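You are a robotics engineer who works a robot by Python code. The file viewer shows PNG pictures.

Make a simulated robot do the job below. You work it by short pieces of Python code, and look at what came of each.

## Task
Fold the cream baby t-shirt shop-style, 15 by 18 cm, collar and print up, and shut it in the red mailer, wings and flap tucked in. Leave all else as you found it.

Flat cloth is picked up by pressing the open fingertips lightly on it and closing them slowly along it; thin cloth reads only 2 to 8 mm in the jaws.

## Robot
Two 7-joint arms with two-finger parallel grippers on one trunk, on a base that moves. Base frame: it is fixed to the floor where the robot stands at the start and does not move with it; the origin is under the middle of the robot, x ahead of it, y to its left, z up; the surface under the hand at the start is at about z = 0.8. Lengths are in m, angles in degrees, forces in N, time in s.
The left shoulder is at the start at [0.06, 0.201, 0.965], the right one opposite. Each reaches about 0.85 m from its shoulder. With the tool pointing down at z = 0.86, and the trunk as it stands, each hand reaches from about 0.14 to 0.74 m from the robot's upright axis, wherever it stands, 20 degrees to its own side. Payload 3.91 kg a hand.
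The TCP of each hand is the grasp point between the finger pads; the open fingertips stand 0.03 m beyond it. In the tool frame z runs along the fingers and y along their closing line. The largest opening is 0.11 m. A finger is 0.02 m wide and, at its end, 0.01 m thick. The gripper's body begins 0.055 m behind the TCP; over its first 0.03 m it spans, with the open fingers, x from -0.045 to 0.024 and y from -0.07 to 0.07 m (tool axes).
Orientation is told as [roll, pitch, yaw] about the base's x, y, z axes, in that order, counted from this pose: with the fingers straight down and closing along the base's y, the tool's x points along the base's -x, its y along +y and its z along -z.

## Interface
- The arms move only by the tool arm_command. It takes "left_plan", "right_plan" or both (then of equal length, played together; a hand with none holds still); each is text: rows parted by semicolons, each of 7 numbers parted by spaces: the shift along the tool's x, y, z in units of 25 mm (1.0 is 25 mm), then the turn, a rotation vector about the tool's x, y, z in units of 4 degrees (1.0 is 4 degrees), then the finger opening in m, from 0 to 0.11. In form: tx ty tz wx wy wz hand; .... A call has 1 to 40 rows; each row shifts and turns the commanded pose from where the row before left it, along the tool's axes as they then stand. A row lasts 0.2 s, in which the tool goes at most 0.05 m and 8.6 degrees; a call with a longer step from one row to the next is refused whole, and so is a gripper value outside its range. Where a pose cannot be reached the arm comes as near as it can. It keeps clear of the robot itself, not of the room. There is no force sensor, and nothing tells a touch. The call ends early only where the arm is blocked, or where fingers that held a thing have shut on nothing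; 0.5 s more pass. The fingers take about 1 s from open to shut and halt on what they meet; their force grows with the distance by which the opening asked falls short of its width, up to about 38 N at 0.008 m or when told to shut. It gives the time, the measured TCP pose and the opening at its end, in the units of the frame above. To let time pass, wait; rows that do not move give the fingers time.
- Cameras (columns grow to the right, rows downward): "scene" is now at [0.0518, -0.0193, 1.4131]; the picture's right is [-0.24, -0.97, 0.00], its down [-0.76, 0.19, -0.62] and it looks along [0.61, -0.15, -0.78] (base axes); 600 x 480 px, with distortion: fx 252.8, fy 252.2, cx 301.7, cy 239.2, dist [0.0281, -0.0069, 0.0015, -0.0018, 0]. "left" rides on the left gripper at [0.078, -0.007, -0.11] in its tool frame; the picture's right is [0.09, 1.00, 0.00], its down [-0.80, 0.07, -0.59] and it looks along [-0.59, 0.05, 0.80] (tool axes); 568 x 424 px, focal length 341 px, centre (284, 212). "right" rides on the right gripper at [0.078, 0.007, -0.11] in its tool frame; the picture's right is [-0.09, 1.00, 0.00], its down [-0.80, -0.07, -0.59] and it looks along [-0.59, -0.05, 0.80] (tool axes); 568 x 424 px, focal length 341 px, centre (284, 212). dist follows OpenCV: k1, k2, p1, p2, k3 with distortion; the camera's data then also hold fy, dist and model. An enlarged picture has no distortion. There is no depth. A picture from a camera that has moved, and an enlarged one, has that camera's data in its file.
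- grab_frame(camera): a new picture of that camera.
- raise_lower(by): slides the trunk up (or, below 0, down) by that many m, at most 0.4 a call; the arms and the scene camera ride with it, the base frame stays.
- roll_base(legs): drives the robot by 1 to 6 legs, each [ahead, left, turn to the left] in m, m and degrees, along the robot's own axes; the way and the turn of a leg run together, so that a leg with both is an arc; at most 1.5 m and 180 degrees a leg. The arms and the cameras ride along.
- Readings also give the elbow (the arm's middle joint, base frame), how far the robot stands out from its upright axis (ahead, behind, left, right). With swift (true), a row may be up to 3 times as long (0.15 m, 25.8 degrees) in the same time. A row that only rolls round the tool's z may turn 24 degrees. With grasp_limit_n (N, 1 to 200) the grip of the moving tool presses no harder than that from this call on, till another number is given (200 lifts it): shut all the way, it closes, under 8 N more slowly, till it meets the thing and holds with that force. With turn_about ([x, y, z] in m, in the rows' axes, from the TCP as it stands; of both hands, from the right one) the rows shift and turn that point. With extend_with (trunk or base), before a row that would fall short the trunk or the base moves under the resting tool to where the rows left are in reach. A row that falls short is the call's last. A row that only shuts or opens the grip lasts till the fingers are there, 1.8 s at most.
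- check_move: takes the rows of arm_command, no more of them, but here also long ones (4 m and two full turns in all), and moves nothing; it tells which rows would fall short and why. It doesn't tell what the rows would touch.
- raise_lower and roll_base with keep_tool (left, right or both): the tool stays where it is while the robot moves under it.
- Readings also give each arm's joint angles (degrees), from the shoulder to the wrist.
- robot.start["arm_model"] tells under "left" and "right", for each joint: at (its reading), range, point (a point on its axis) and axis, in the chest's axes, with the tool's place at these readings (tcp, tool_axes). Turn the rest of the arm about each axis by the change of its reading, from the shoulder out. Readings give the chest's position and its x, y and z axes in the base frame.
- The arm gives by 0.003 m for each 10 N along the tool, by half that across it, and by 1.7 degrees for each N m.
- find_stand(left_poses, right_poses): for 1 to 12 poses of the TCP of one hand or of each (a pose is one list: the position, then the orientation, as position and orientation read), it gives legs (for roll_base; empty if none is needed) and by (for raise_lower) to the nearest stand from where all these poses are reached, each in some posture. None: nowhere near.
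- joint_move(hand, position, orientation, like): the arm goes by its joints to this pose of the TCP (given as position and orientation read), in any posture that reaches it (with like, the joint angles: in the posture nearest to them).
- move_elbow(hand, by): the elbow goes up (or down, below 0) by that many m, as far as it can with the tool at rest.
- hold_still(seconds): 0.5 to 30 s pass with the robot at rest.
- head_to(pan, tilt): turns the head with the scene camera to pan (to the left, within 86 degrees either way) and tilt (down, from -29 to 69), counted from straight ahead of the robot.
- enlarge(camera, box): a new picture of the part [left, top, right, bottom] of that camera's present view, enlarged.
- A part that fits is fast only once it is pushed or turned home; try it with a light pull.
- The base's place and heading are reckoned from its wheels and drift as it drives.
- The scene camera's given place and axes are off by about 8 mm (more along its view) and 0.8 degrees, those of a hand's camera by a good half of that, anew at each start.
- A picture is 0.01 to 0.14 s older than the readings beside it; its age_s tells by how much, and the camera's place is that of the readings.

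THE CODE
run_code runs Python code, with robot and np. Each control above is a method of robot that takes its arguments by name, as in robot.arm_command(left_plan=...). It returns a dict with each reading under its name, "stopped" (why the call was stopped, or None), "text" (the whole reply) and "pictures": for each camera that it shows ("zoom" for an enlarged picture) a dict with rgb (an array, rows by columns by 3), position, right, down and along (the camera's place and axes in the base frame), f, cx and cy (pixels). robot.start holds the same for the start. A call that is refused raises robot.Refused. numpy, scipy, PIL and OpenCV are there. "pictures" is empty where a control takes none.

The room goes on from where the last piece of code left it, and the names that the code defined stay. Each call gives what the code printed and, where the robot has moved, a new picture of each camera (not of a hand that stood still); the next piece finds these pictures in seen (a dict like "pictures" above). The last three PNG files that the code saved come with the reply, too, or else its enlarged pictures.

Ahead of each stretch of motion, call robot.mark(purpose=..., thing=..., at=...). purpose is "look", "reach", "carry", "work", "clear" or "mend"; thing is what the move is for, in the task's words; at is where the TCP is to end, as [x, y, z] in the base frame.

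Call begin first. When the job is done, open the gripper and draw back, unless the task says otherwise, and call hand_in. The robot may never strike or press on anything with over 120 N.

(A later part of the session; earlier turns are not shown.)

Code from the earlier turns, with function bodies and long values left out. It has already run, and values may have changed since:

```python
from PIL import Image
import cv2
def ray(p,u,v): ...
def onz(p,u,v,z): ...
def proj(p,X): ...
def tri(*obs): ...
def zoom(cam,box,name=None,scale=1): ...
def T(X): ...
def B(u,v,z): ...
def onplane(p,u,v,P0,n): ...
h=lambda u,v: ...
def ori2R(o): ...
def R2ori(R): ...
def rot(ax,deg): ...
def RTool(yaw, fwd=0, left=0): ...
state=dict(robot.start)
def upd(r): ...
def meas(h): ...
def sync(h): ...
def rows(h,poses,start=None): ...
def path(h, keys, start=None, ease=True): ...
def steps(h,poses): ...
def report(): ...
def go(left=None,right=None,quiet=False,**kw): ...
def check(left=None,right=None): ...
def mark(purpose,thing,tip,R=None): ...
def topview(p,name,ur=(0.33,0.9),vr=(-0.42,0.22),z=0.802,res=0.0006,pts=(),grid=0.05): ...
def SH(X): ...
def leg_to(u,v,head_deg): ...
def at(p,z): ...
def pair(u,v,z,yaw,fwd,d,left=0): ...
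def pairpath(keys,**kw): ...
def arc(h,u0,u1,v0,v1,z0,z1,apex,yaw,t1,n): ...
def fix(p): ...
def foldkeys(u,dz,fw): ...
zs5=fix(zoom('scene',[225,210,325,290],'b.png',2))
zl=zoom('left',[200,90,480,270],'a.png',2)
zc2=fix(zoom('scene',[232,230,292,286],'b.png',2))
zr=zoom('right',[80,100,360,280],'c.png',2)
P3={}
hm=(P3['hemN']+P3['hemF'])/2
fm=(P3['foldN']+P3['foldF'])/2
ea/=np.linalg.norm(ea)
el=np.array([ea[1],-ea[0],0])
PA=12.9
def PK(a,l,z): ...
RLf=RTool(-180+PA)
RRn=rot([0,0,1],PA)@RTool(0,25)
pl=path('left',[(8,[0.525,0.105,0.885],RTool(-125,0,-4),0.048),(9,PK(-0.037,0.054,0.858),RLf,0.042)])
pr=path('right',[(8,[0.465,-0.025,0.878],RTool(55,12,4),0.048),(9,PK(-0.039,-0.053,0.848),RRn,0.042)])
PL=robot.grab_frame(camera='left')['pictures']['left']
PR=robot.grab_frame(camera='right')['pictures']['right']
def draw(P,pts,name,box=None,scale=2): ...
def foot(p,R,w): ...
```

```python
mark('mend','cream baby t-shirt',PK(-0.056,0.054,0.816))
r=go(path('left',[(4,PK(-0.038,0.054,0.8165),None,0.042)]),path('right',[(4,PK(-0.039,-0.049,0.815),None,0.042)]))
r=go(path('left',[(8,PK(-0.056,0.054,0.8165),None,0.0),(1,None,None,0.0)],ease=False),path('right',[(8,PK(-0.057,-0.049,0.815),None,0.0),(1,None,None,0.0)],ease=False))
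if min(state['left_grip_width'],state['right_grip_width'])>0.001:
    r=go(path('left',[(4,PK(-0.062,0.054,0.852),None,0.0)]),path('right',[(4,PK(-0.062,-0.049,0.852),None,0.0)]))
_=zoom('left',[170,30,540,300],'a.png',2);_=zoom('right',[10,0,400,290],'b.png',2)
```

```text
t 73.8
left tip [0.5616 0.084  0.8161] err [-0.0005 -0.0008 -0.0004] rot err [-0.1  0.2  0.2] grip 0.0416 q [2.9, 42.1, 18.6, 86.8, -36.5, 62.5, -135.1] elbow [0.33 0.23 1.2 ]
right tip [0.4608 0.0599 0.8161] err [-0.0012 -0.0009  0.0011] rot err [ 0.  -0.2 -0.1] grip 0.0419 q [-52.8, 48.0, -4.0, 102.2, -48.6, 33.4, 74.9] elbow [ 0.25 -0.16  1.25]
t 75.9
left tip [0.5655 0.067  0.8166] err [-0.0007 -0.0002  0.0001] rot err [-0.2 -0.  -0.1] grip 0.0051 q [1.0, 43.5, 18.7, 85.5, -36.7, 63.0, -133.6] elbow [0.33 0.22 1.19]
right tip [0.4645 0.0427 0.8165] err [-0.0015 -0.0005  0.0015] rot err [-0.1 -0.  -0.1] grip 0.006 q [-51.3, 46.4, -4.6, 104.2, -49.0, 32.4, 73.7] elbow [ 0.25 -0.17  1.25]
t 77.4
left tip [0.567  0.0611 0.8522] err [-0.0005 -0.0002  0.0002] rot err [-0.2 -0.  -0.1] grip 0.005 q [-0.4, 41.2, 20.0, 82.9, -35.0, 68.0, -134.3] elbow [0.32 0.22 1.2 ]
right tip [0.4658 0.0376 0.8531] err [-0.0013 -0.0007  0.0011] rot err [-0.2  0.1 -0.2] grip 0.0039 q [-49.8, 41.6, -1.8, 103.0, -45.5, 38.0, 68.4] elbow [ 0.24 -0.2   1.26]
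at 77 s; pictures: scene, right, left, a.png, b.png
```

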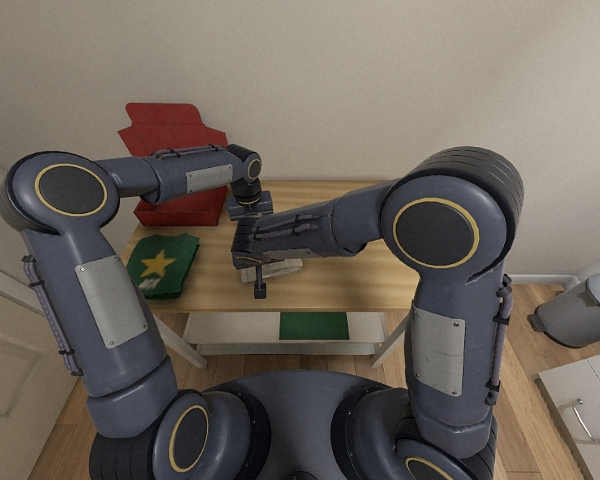

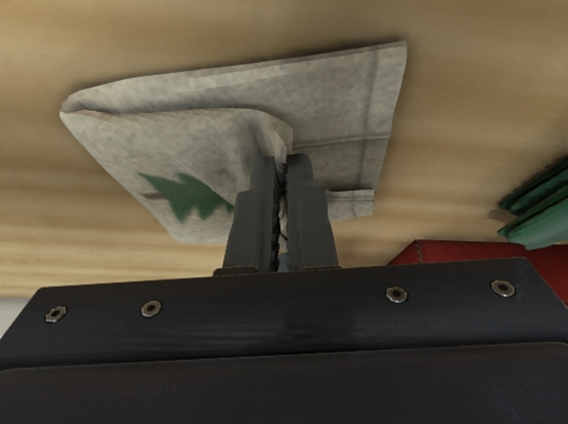

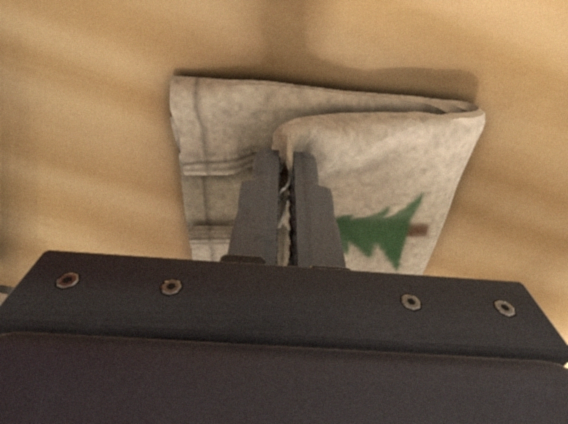

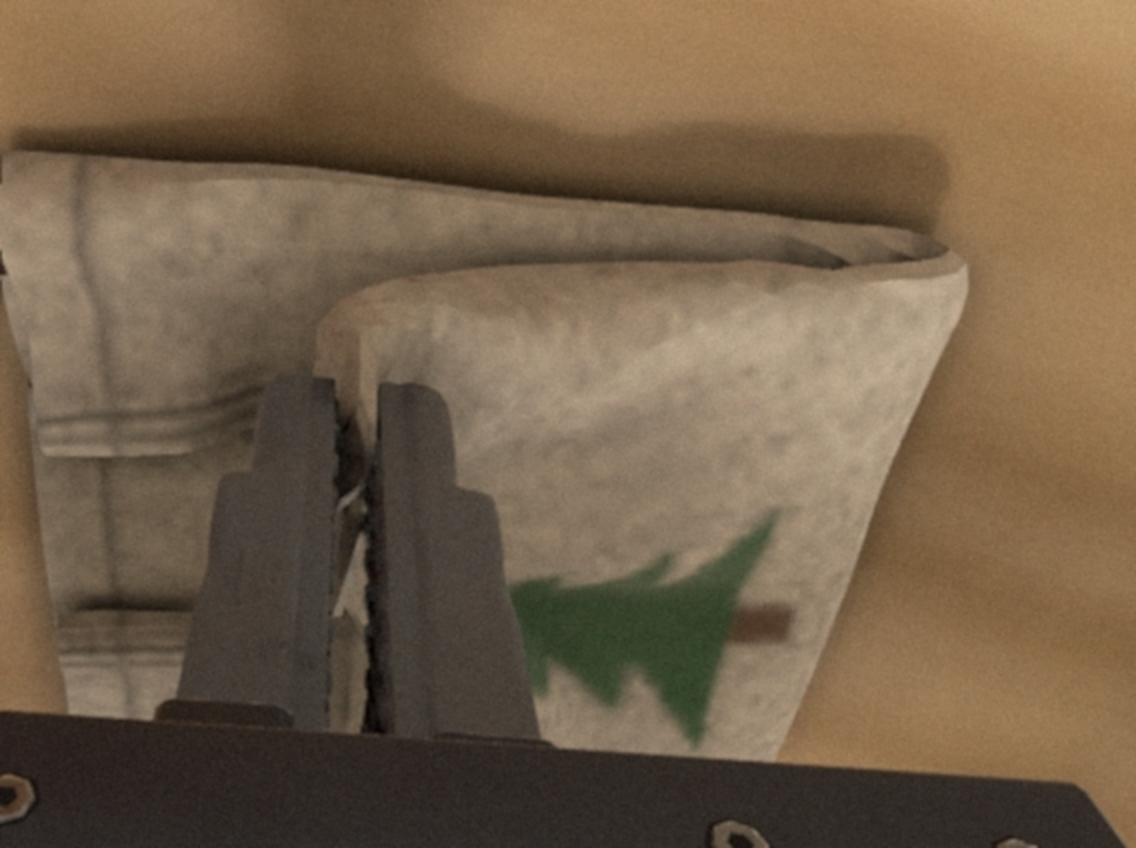

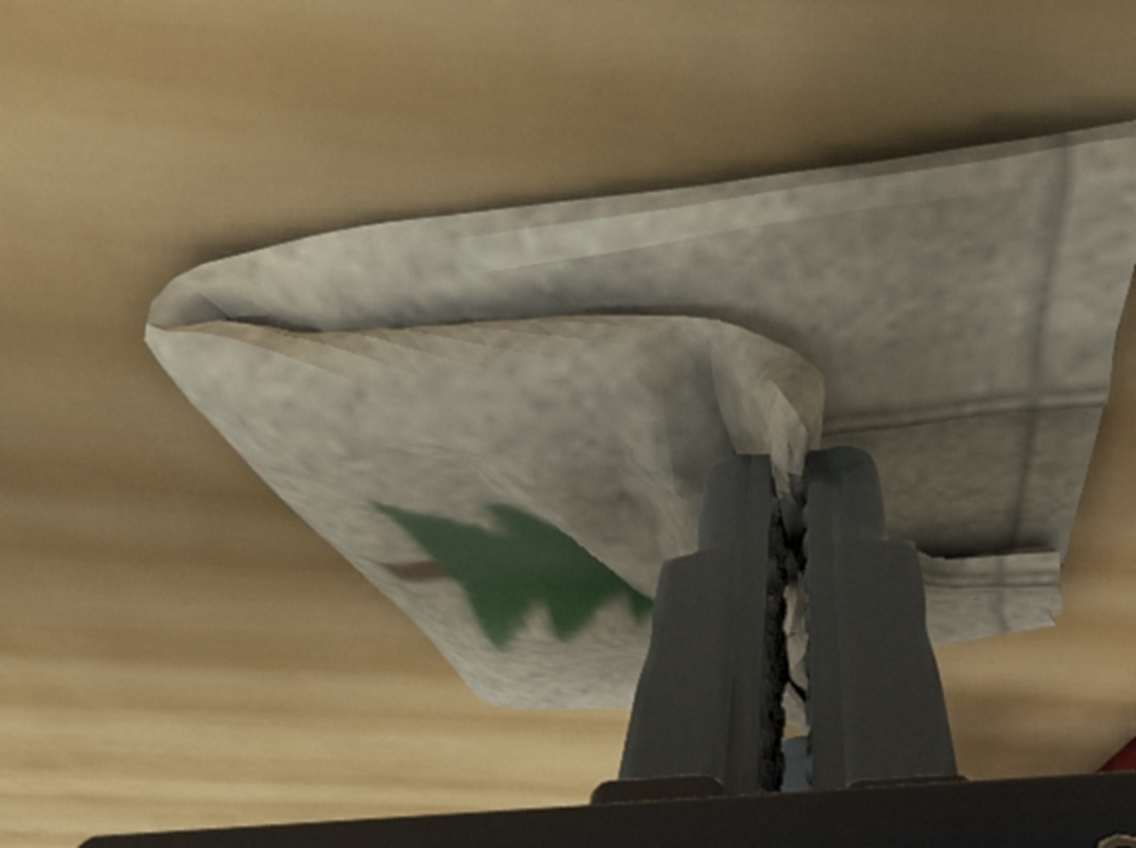

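```python
def two(keys): return path('left',[(n,PK(a,0.055,z),None,0.0) for n,a,z in keys]),path('right',[(n,PK(a,-0.050,z),None,0.0) for n,a,z in keys])
pl,pr=two([(4,-0.10,0.912),(5,-0.128,0.978)])
mark('mend','cream baby t-shirt',*pl[-1][:2])
r=go(pl,pr)
_=zoom('left',[100,0,460,270],'a.png',2);_=zoom('right',[100,0,460,270],'b.png',2)
zs6=fix(zoom('scene',[225,200,335,300],'c.png',2))
```

```text
t 79.8
left tip [ 0.5822 -0.0034  0.9781] err [-0.001  -0.0006  0.0001] rot err [-0.2 -0.  -0.1] grip 0.005 q [-12.3, 42.5, 22.6, 61.4, -32.1, 89.6, -132.9] elbow [0.32 0.17 1.22]
right tip [ 0.4794 -0.0276  0.979 ] err [-0.0014 -0.0015  0.001 ] rot err [-0.1  0.1 -0.1] grip 0.0039 q [-42.7, 24.4, 3.4, 98.4, -35.5, 54.7, 48.7] elbow [ 0.2  -0.29  1.29]
at 80 s; pictures: scene, right, left, a.png, b.png, c.png
```

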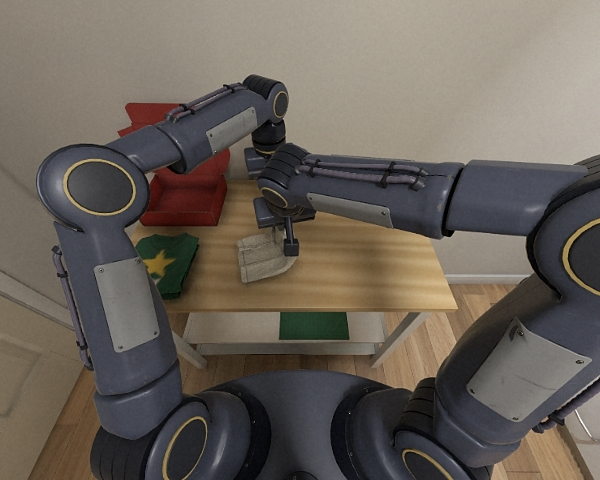

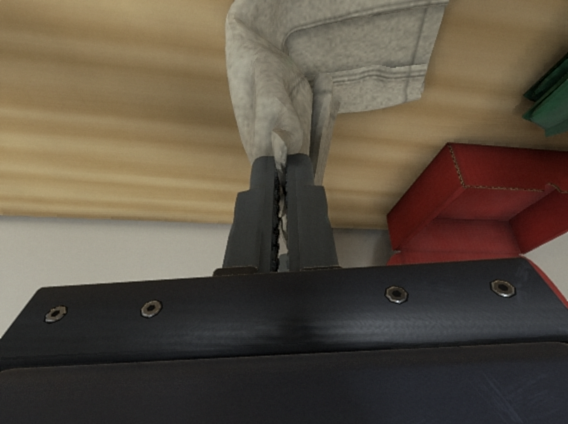

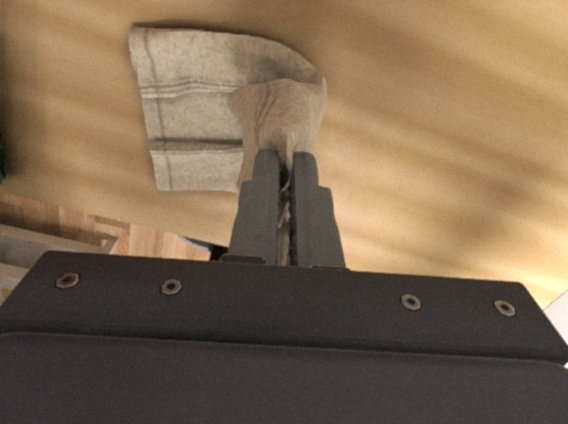

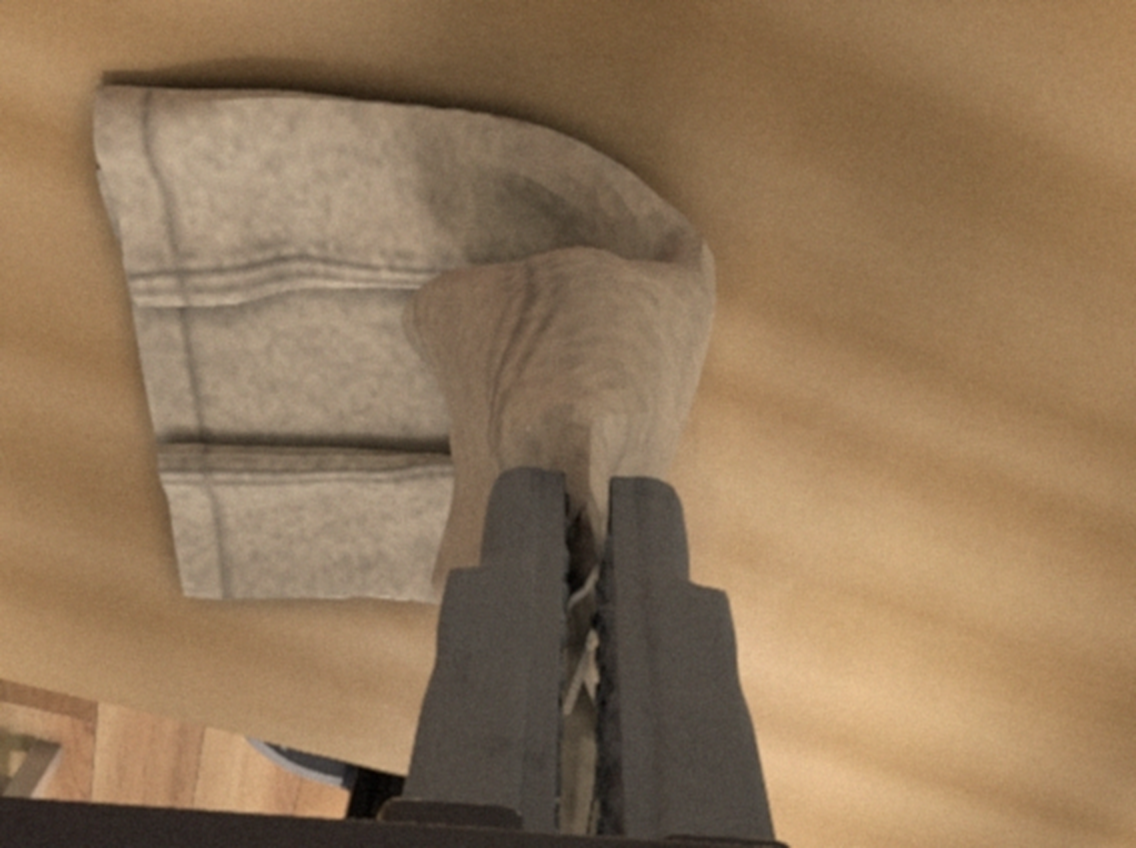

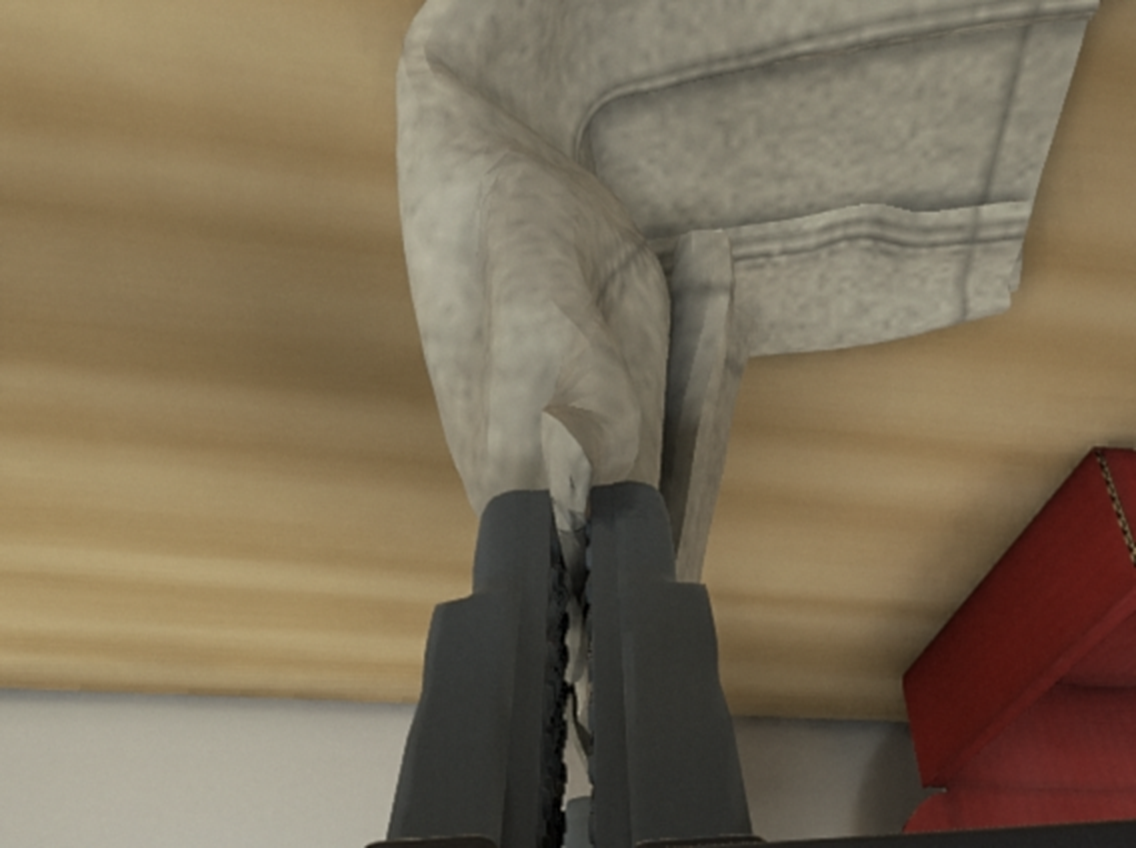

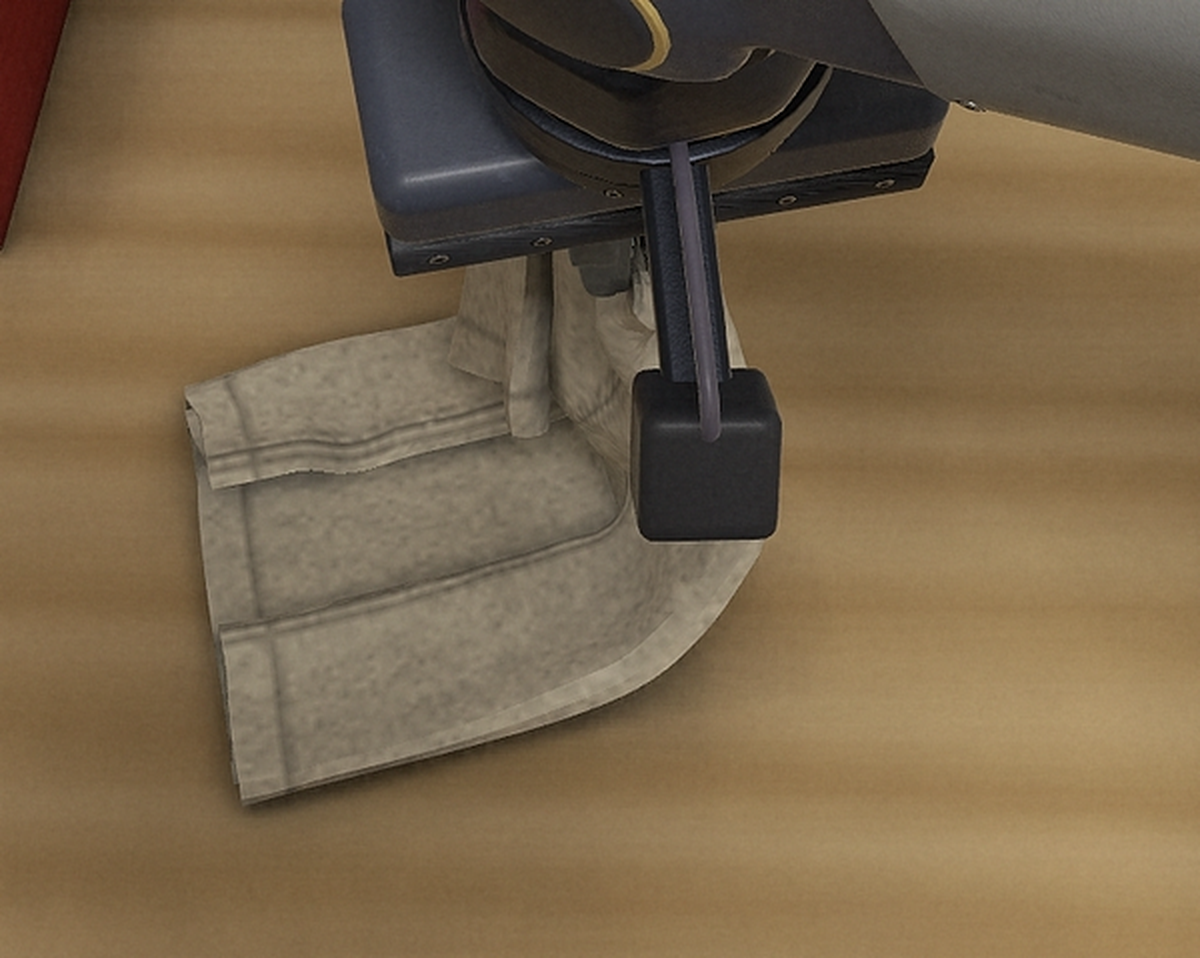

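```python
def AL(X): return np.round([(X-hm)@ea,(X-hm)@el,X[2]],4)
print('hem',AL(T(onz(zs6,122,402,0.803))),AL(T(onz(seen['left'],130,26,0.805))))
pl,pr=two([(4,-0.112,1.000),(5,-0.066,0.952),(5,-0.030,0.890),(6,-0.011,0.826)])
mark('mend','cream baby t-shirt',*pl[-1][:2])
r=go(pl,pr)
_=zoom('left',[170,30,568,300],'a.png',2);_=zoom('right',[0,20,400,290],'b.png',2)
```

```text
hem [-0.004  -0.0785  0.803 ] [-0.0003  0.0776  0.805 ]
t 84.4
left tip [0.5563 0.1116 0.8262] err [-0.0007  0.0003  0.0002] rot err [-0.2 -0.  -0.1] grip 0.005 q [5.8, 38.8, 18.6, 88.3, -35.7, 62.8, -138.8] elbow [0.31 0.24 1.2 ]
right tip [0.4536 0.0876 0.8276] err [-0.0012 -0.0003  0.0016] rot err [-0.2  0.1 -0.1] grip 0.0039 q [-53.9, 49.5, -1.1, 97.5, -46.6, 38.4, 74.5] elbow [ 0.25 -0.15  1.24]
at 84 s; pictures: scene, right, left, a.png, b.png
```

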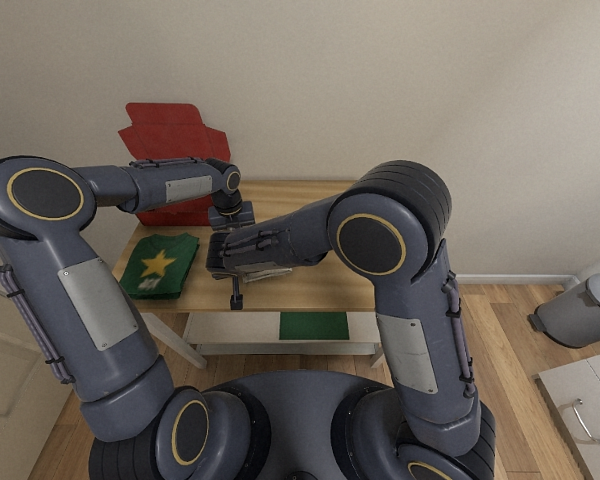

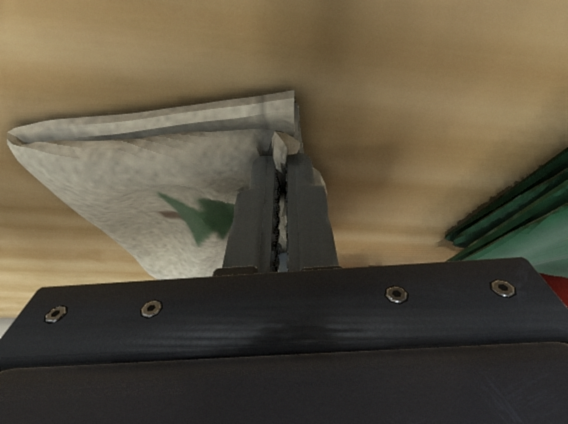

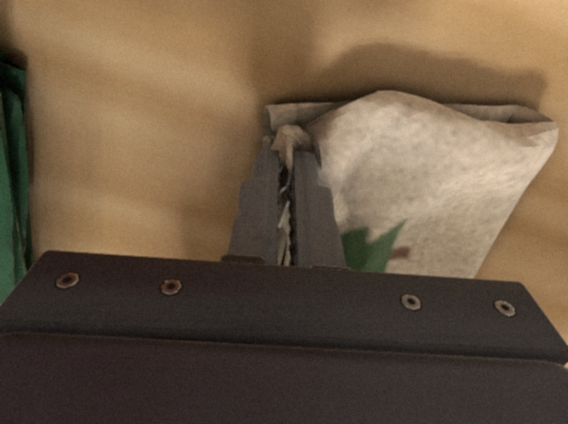

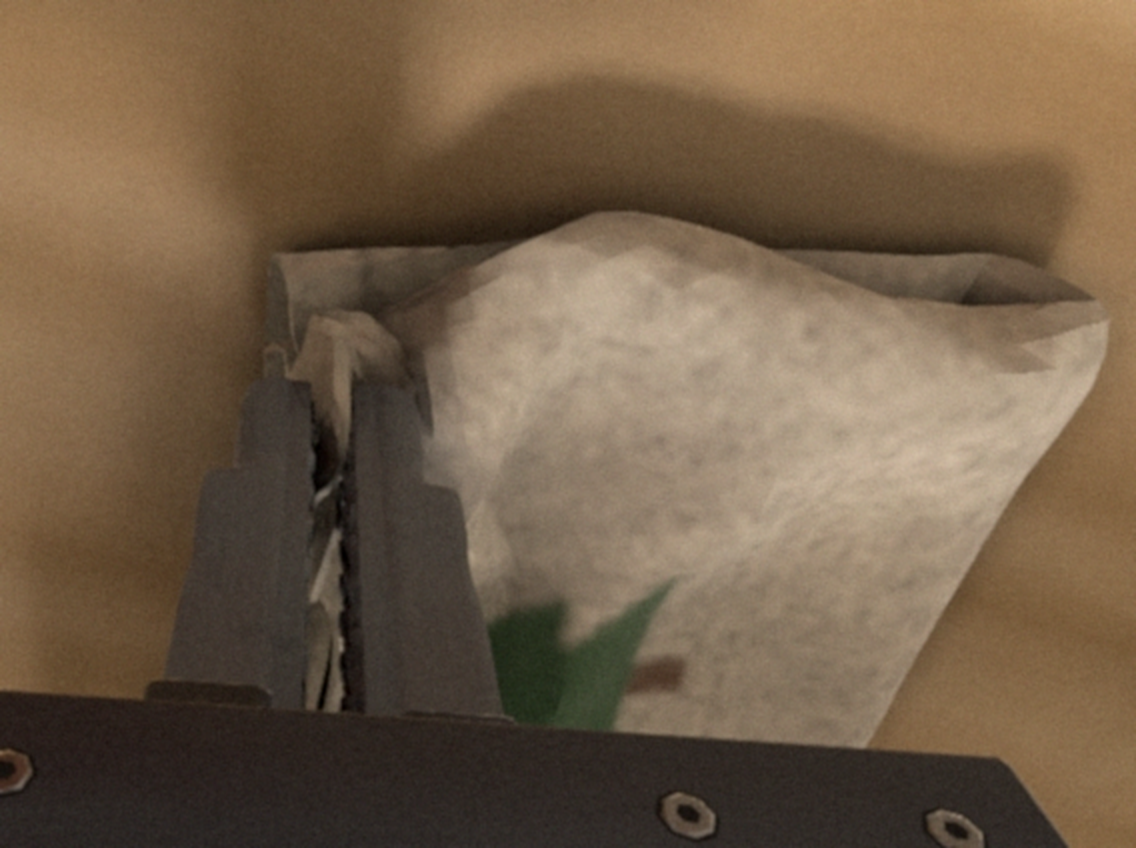

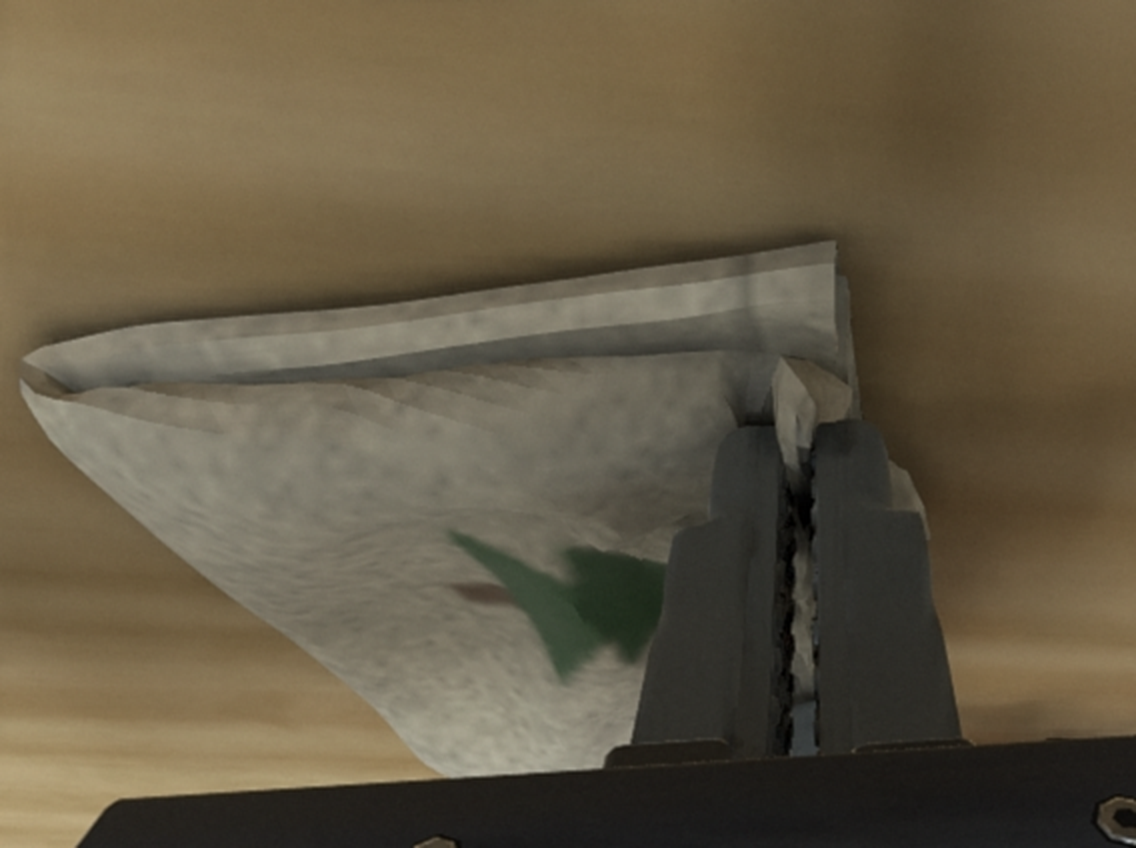

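```python
PL=seen['left'];PR=seen['right']
print('hemN',AL(T(onz(PR,294,91,0.803))),'hemF',AL(T(onz(PL,268,104,0.804))))
for z in (0.81,0.815,0.82): print('foldN',AL(T(onz(PR,8,135,z))),'foldF',AL(T(onz(PL,558,123,z))))
for z in (0.82,0.83,0.84): print('bulge',AL(T(onz(PL,385,91,z))))
X,e=tri((PL,400,254),(PR,168,214));print('trunk',AL(T(X)),e)
X,e=tri((PL,408,219),(PR,198,245));print('treeF',AL(T(X)),e)
zs6=fix(zoom('scene',[215,215,315,295],'c.png',2))
```

```text
hemN [-0.0042 -0.0756  0.803 ] hemF [0.0002 0.0763 0.804 ]
foldN [-0.1359 -0.0712  0.81  ] foldF [-0.137   0.0813  0.81  ]
foldN [-0.13   -0.0761  0.815 ] foldF [-0.1327  0.083   0.815 ]
foldN [-0.124  -0.0811  0.82  ] foldF [-0.1283  0.0846  0.82  ]
bulge [-0.0484  0.0916  0.82  ]
bulge [-0.0452  0.0944  0.83  ]
bulge [-0.042   0.0972  0.84  ]
trunk [-0.0851 -0.0025  0.8173] [0.0017, 0.0017]
treeF [-0.0765  0.03    0.8253] [0.0007, 0.0007]
at 84 s; pictures: c.png
```

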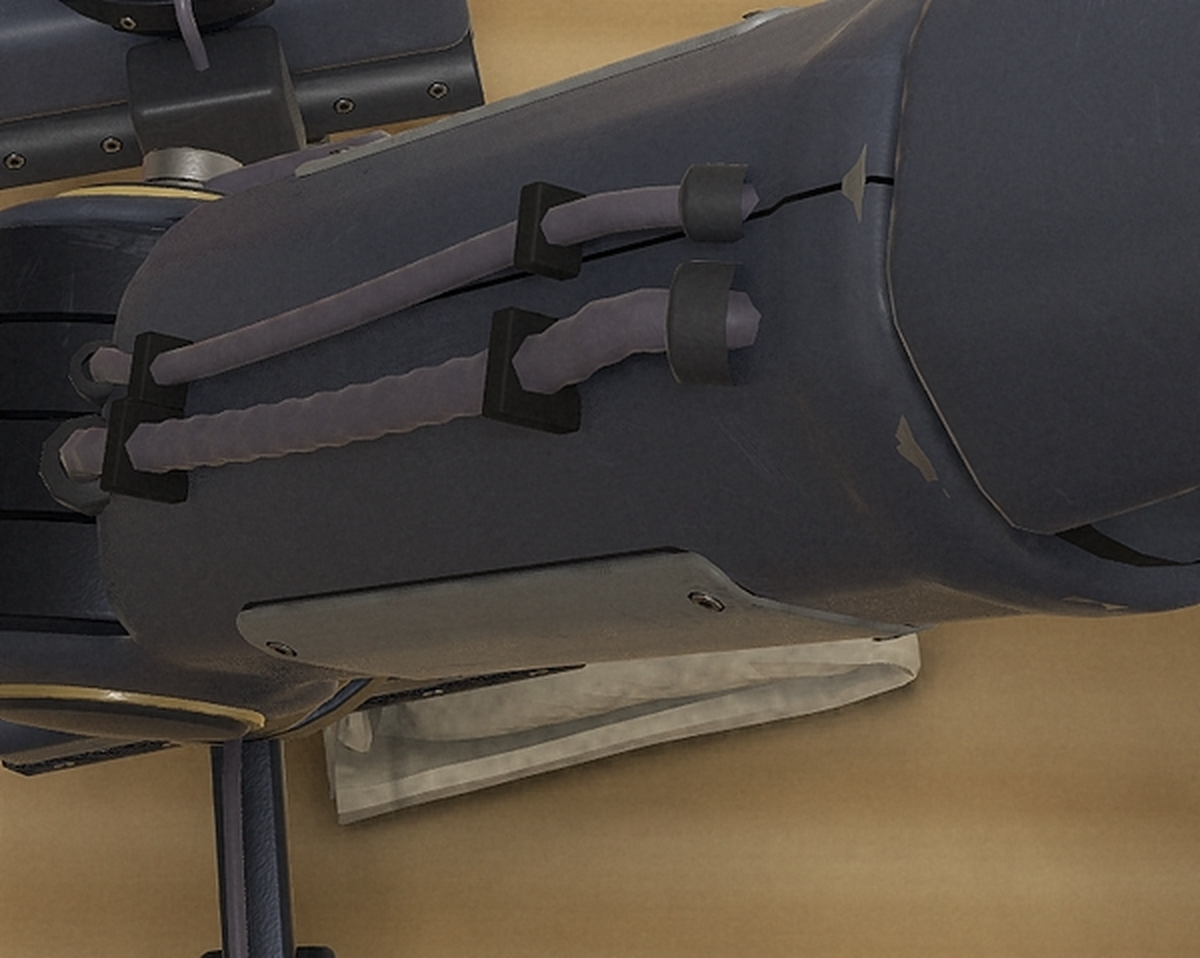

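```python
pl=path('left',[(3,PK(0.004,0.054,0.836),None,0.0),(3,PK(0.014,0.053,0.826),None,0.0)])
pr=path('right',[(3,PK(0.002,-0.053,0.836),None,0.0),(3,PK(0.010,-0.055,0.826),None,0.0)])
mark('mend','cream baby t-shirt',*pl[-1][:2])
r=go(pl,pr)
_=zoom('left',[170,30,568,300],'a.png',2);_=zoom('right',[0,20,400,290],'b.png',2)
```

```text
t 86.0
left tip [0.549  0.1352 0.8261] err [-0.0005 -0.      0.0001] rot err [-0.2 -0.  -0.1] grip 0.005 q [8.7, 36.7, 18.5, 90.3, -35.4, 61.9, -141.4] elbow [0.3  0.25 1.21]
right tip [0.4442 0.1071 0.8268] err [-0.001  -0.0001  0.0008] rot err [-0.2  0.1 -0.2] grip 0.0039 q [-55.9, 51.4, -0.6, 95.2, -45.7, 39.8, 75.7] elbow [ 0.25 -0.14  1.24]
at 86 s; pictures: scene, right, left, a.png, b.png
```

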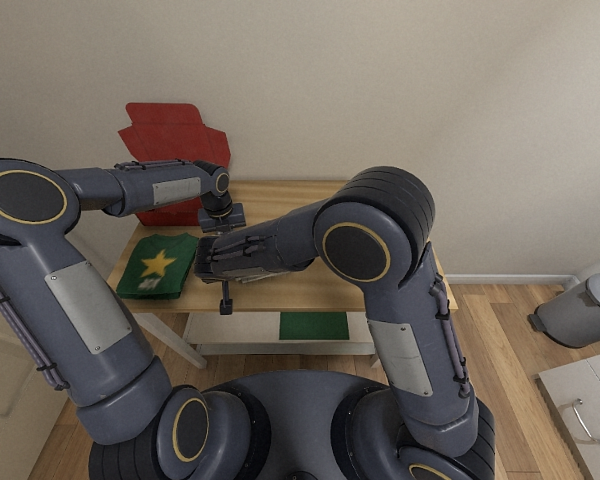

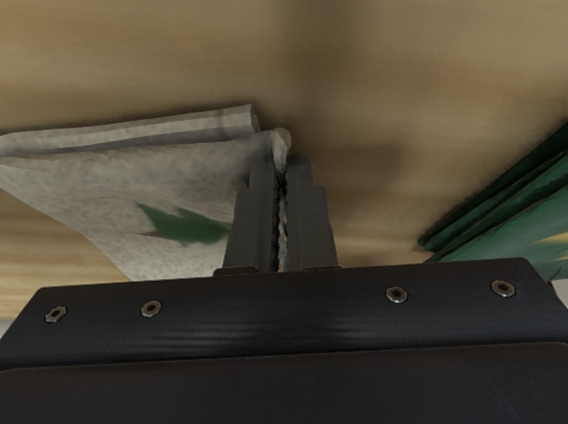

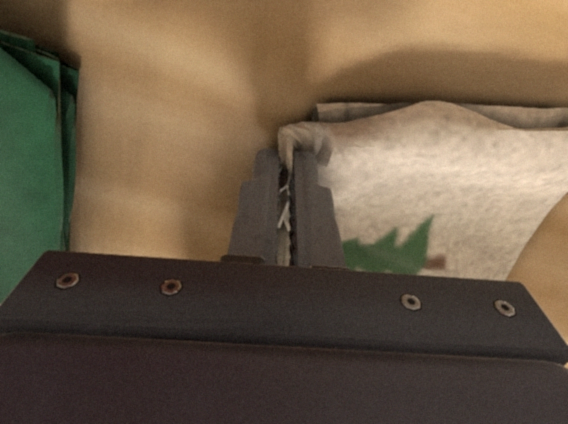

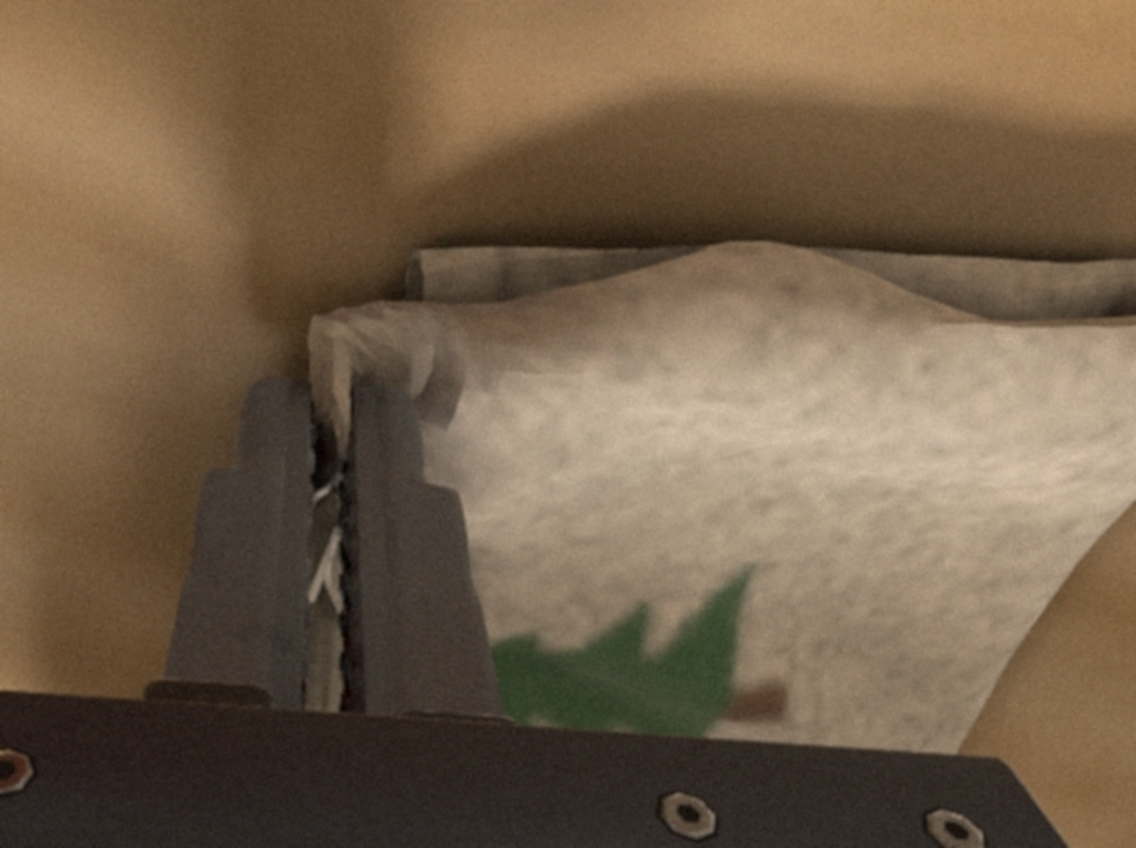

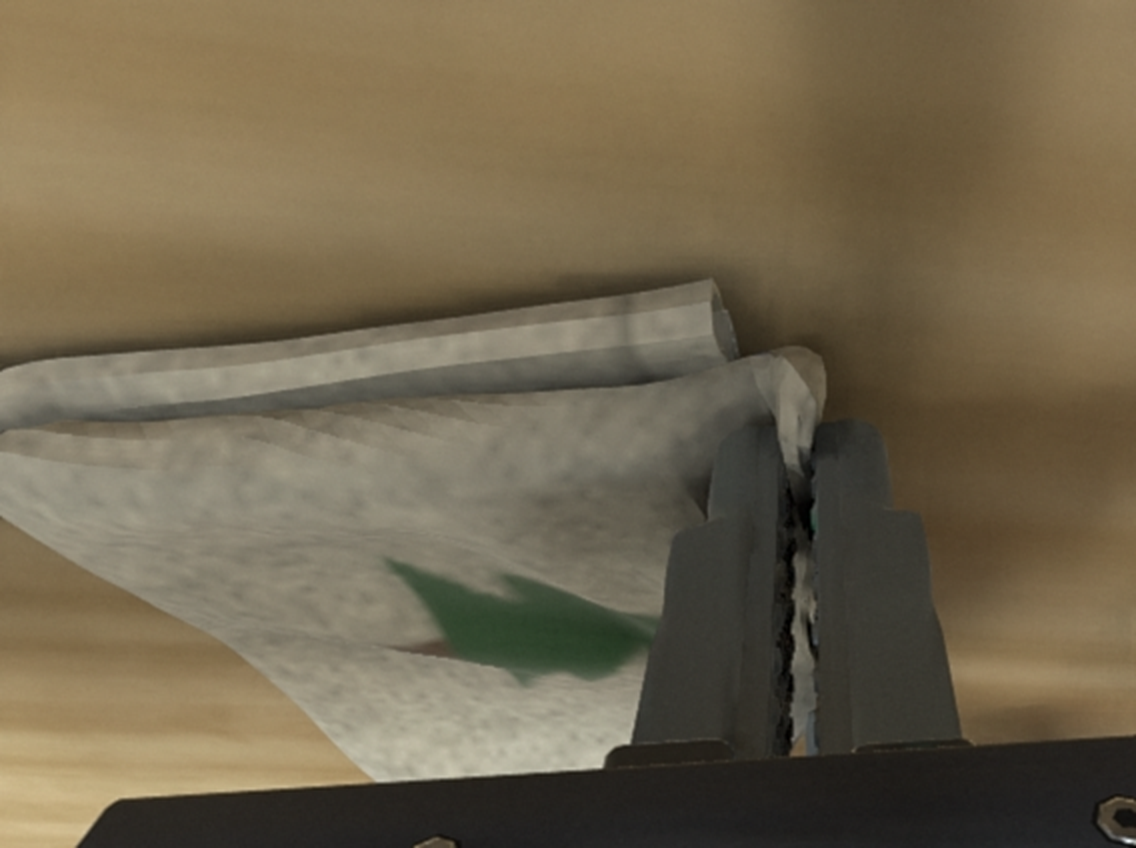

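```python
mark('clear','cream baby t-shirt',PK(0.065,-0.03,0.885))
pl=path('left',[(3,PK(0.030,0.053,0.828),None,0.04),(4,PK(0.038,0.053,0.875),RTool(-163),0.04),(7,PK(0.06,0.02,0.89),RTool(-120,0,-5),0.05),(8,PK(0.07,-0.03,0.885),RTool(-90+PA,0,-10),0.055)])
pr=path('right',[(3,PK(0.026,-0.055,0.828),None,0.04),(4,PK(0.028,-0.06,0.875),rot([0,0,1],PA+4)@RTool(0,24),0.04),(7,PK(-0.07,-0.06,0.89),RTool(60,10,4),0.05),(8,PK(-0.155,-0.04,0.885),RTool(90+PA,0,10),0.055)])
check(pl,pr)
r=go(pl,pr)
zs5=fix(zoom('scene',[215,210,315,290],'b.png',2))
_=topview(zs5,'c.png',ur=(0.38,0.66),vr=(-0.08,0.2),res=0.0003,z=0.817,grid=0.02)
```

```text
L (22, np.float64(0.0156), np.float64(7.68))
R (22, np.float64(0.0186), np.float64(7.96))
every row is in reach
t 91.0
left tip [0.4556 0.1714 0.8848] err [-0.0006  0.0001 -0.0002] rot err [ 0.1 -0.2 -0. ] grip 0.055 q [9.3, 14.6, 7.0, 105.7, -13.8, 59.8, -72.7] elbow [0.18 0.26 1.27]
right tip [ 0.4951 -0.0508  0.8862] err [-0.0014 -0.0005  0.0012] rot err [0.1 0.1 0.1] grip 0.0558 q [-6.5, 41.1, 33.7, 90.0, -33.2, 64.4, -51.5] elbow [ 0.32 -0.33  1.21]
at 91 s; pictures: scene, right, left, b.png, c.png
```

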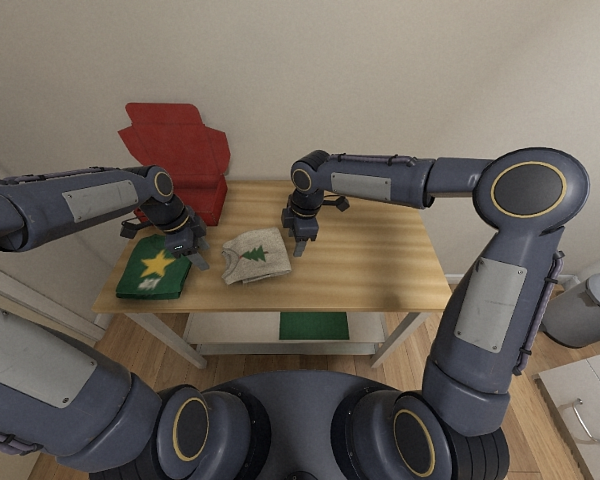

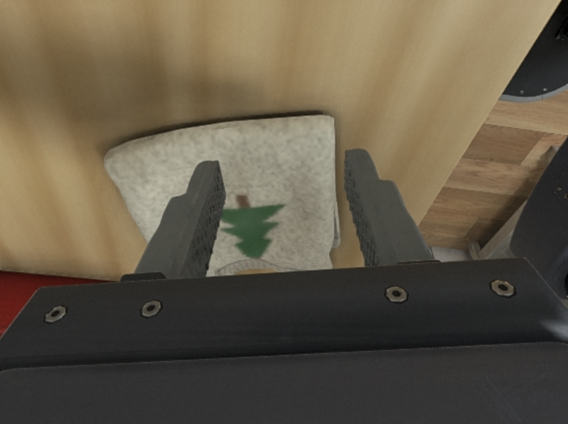

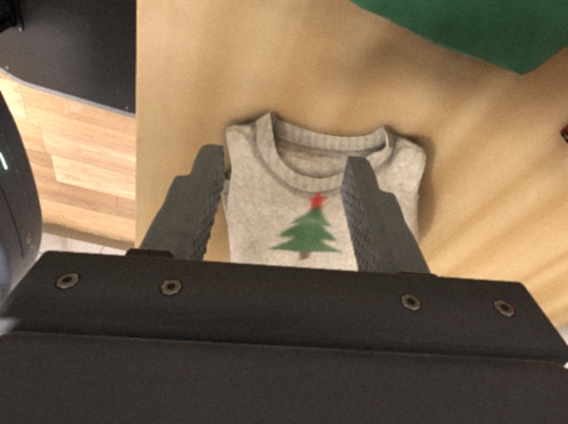

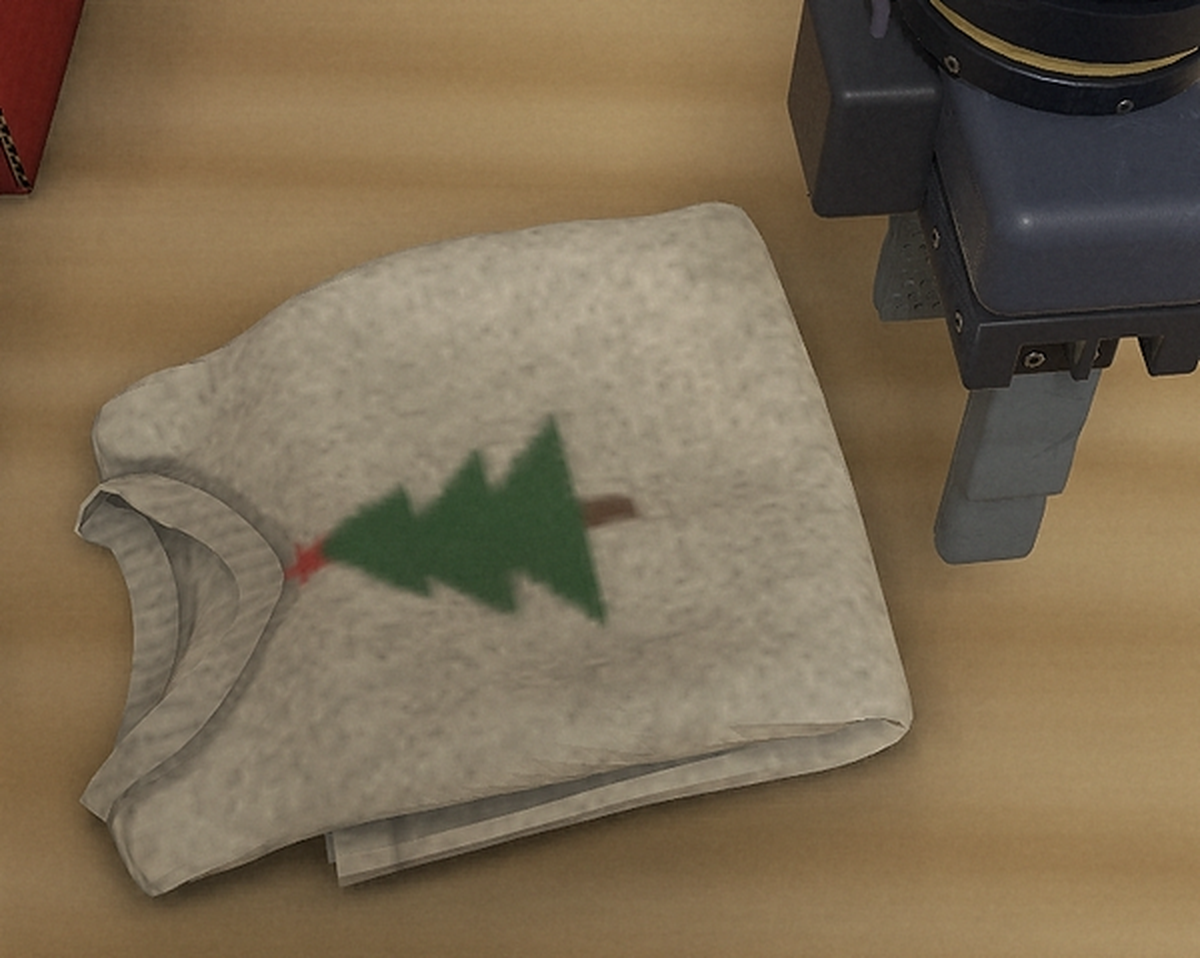

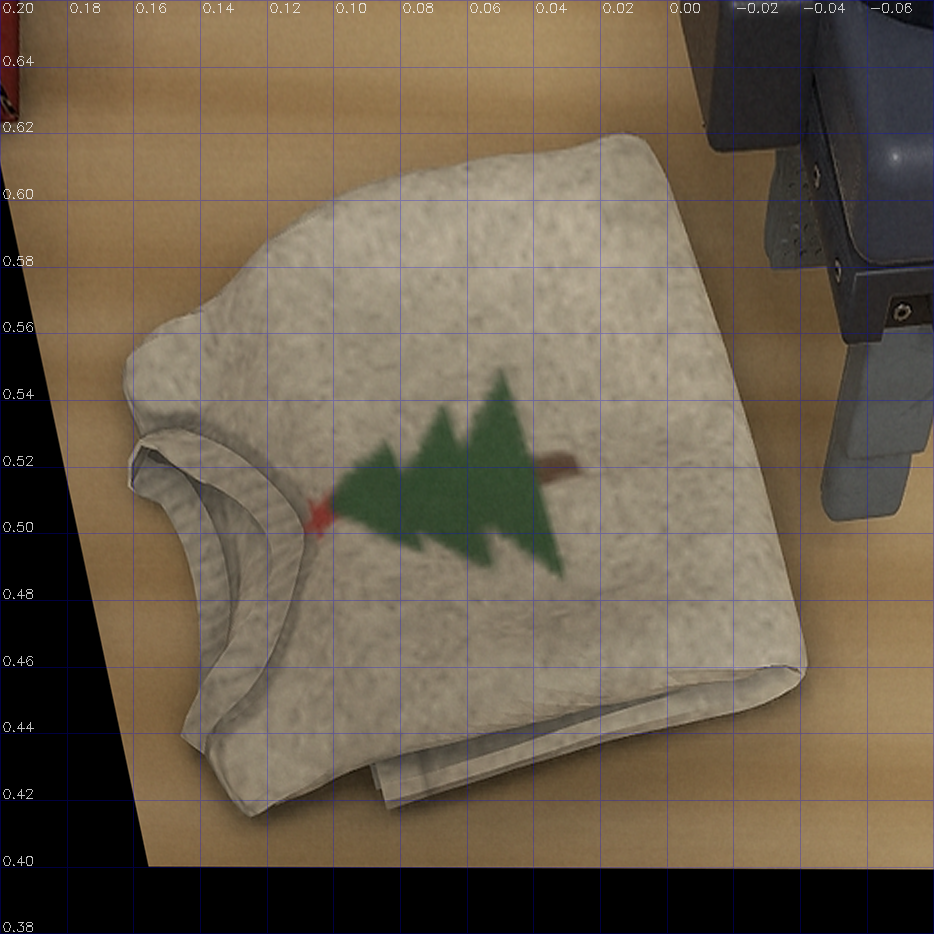

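```python
PLa=seen['left'];PRa=seen['right']
zl=zoom('left',[200,90,480,290],'a.png',2)
zb1=zoom('left',[0,0,200,260],'b.png',2)
zb2=zoom('right',[400,0,568,270],'c.png',2)
for n,o in dict(neckN=[(zs5,40,400),(PLa,272,111)],neckF=[(zs5,39,264),(PLa,388,125)],shN=[(zs5,77,447),(PLa,226,128)],star=[(zs5,153,281),(PLa,317,201)],trunk=[(zs5,305,255),(PRa,243,200),(PLa,304,255)],foldN=[(zs5,455,360),(PRa,333,116)],foldF=[(zs5,372,104),(PRa,105,154)],hemN=[(zs5,171,443),(PRa,341,243)]).items():
    X,e=tri(*o);print(n,AL(T(X)),e)
```

```text
neckN [ 0.0525 -0.0416  0.8003] [0.0004, 0.0004]
neckF [0.0505 0.0383 0.7994] [0.0003, 0.0003]
shN [ 0.0368 -0.0724  0.8029] [0.0009, 0.0009]
star [-0.0067 -0.002   0.8217] [0.0007, 0.0007]
trunk [-0.0773 -0.0026  0.8216] [0.0022, 0.002, 0.002]
foldN [-0.1383 -0.0707  0.8129] [0.0008, 0.0008]
foldF [-0.127   0.084   0.8243] [0.0001, 0.0001]
hemN [-0.0052 -0.0815  0.8108] [0.0023, 0.0023]
at 91 s; pictures: a.png, b.png, c.png
```

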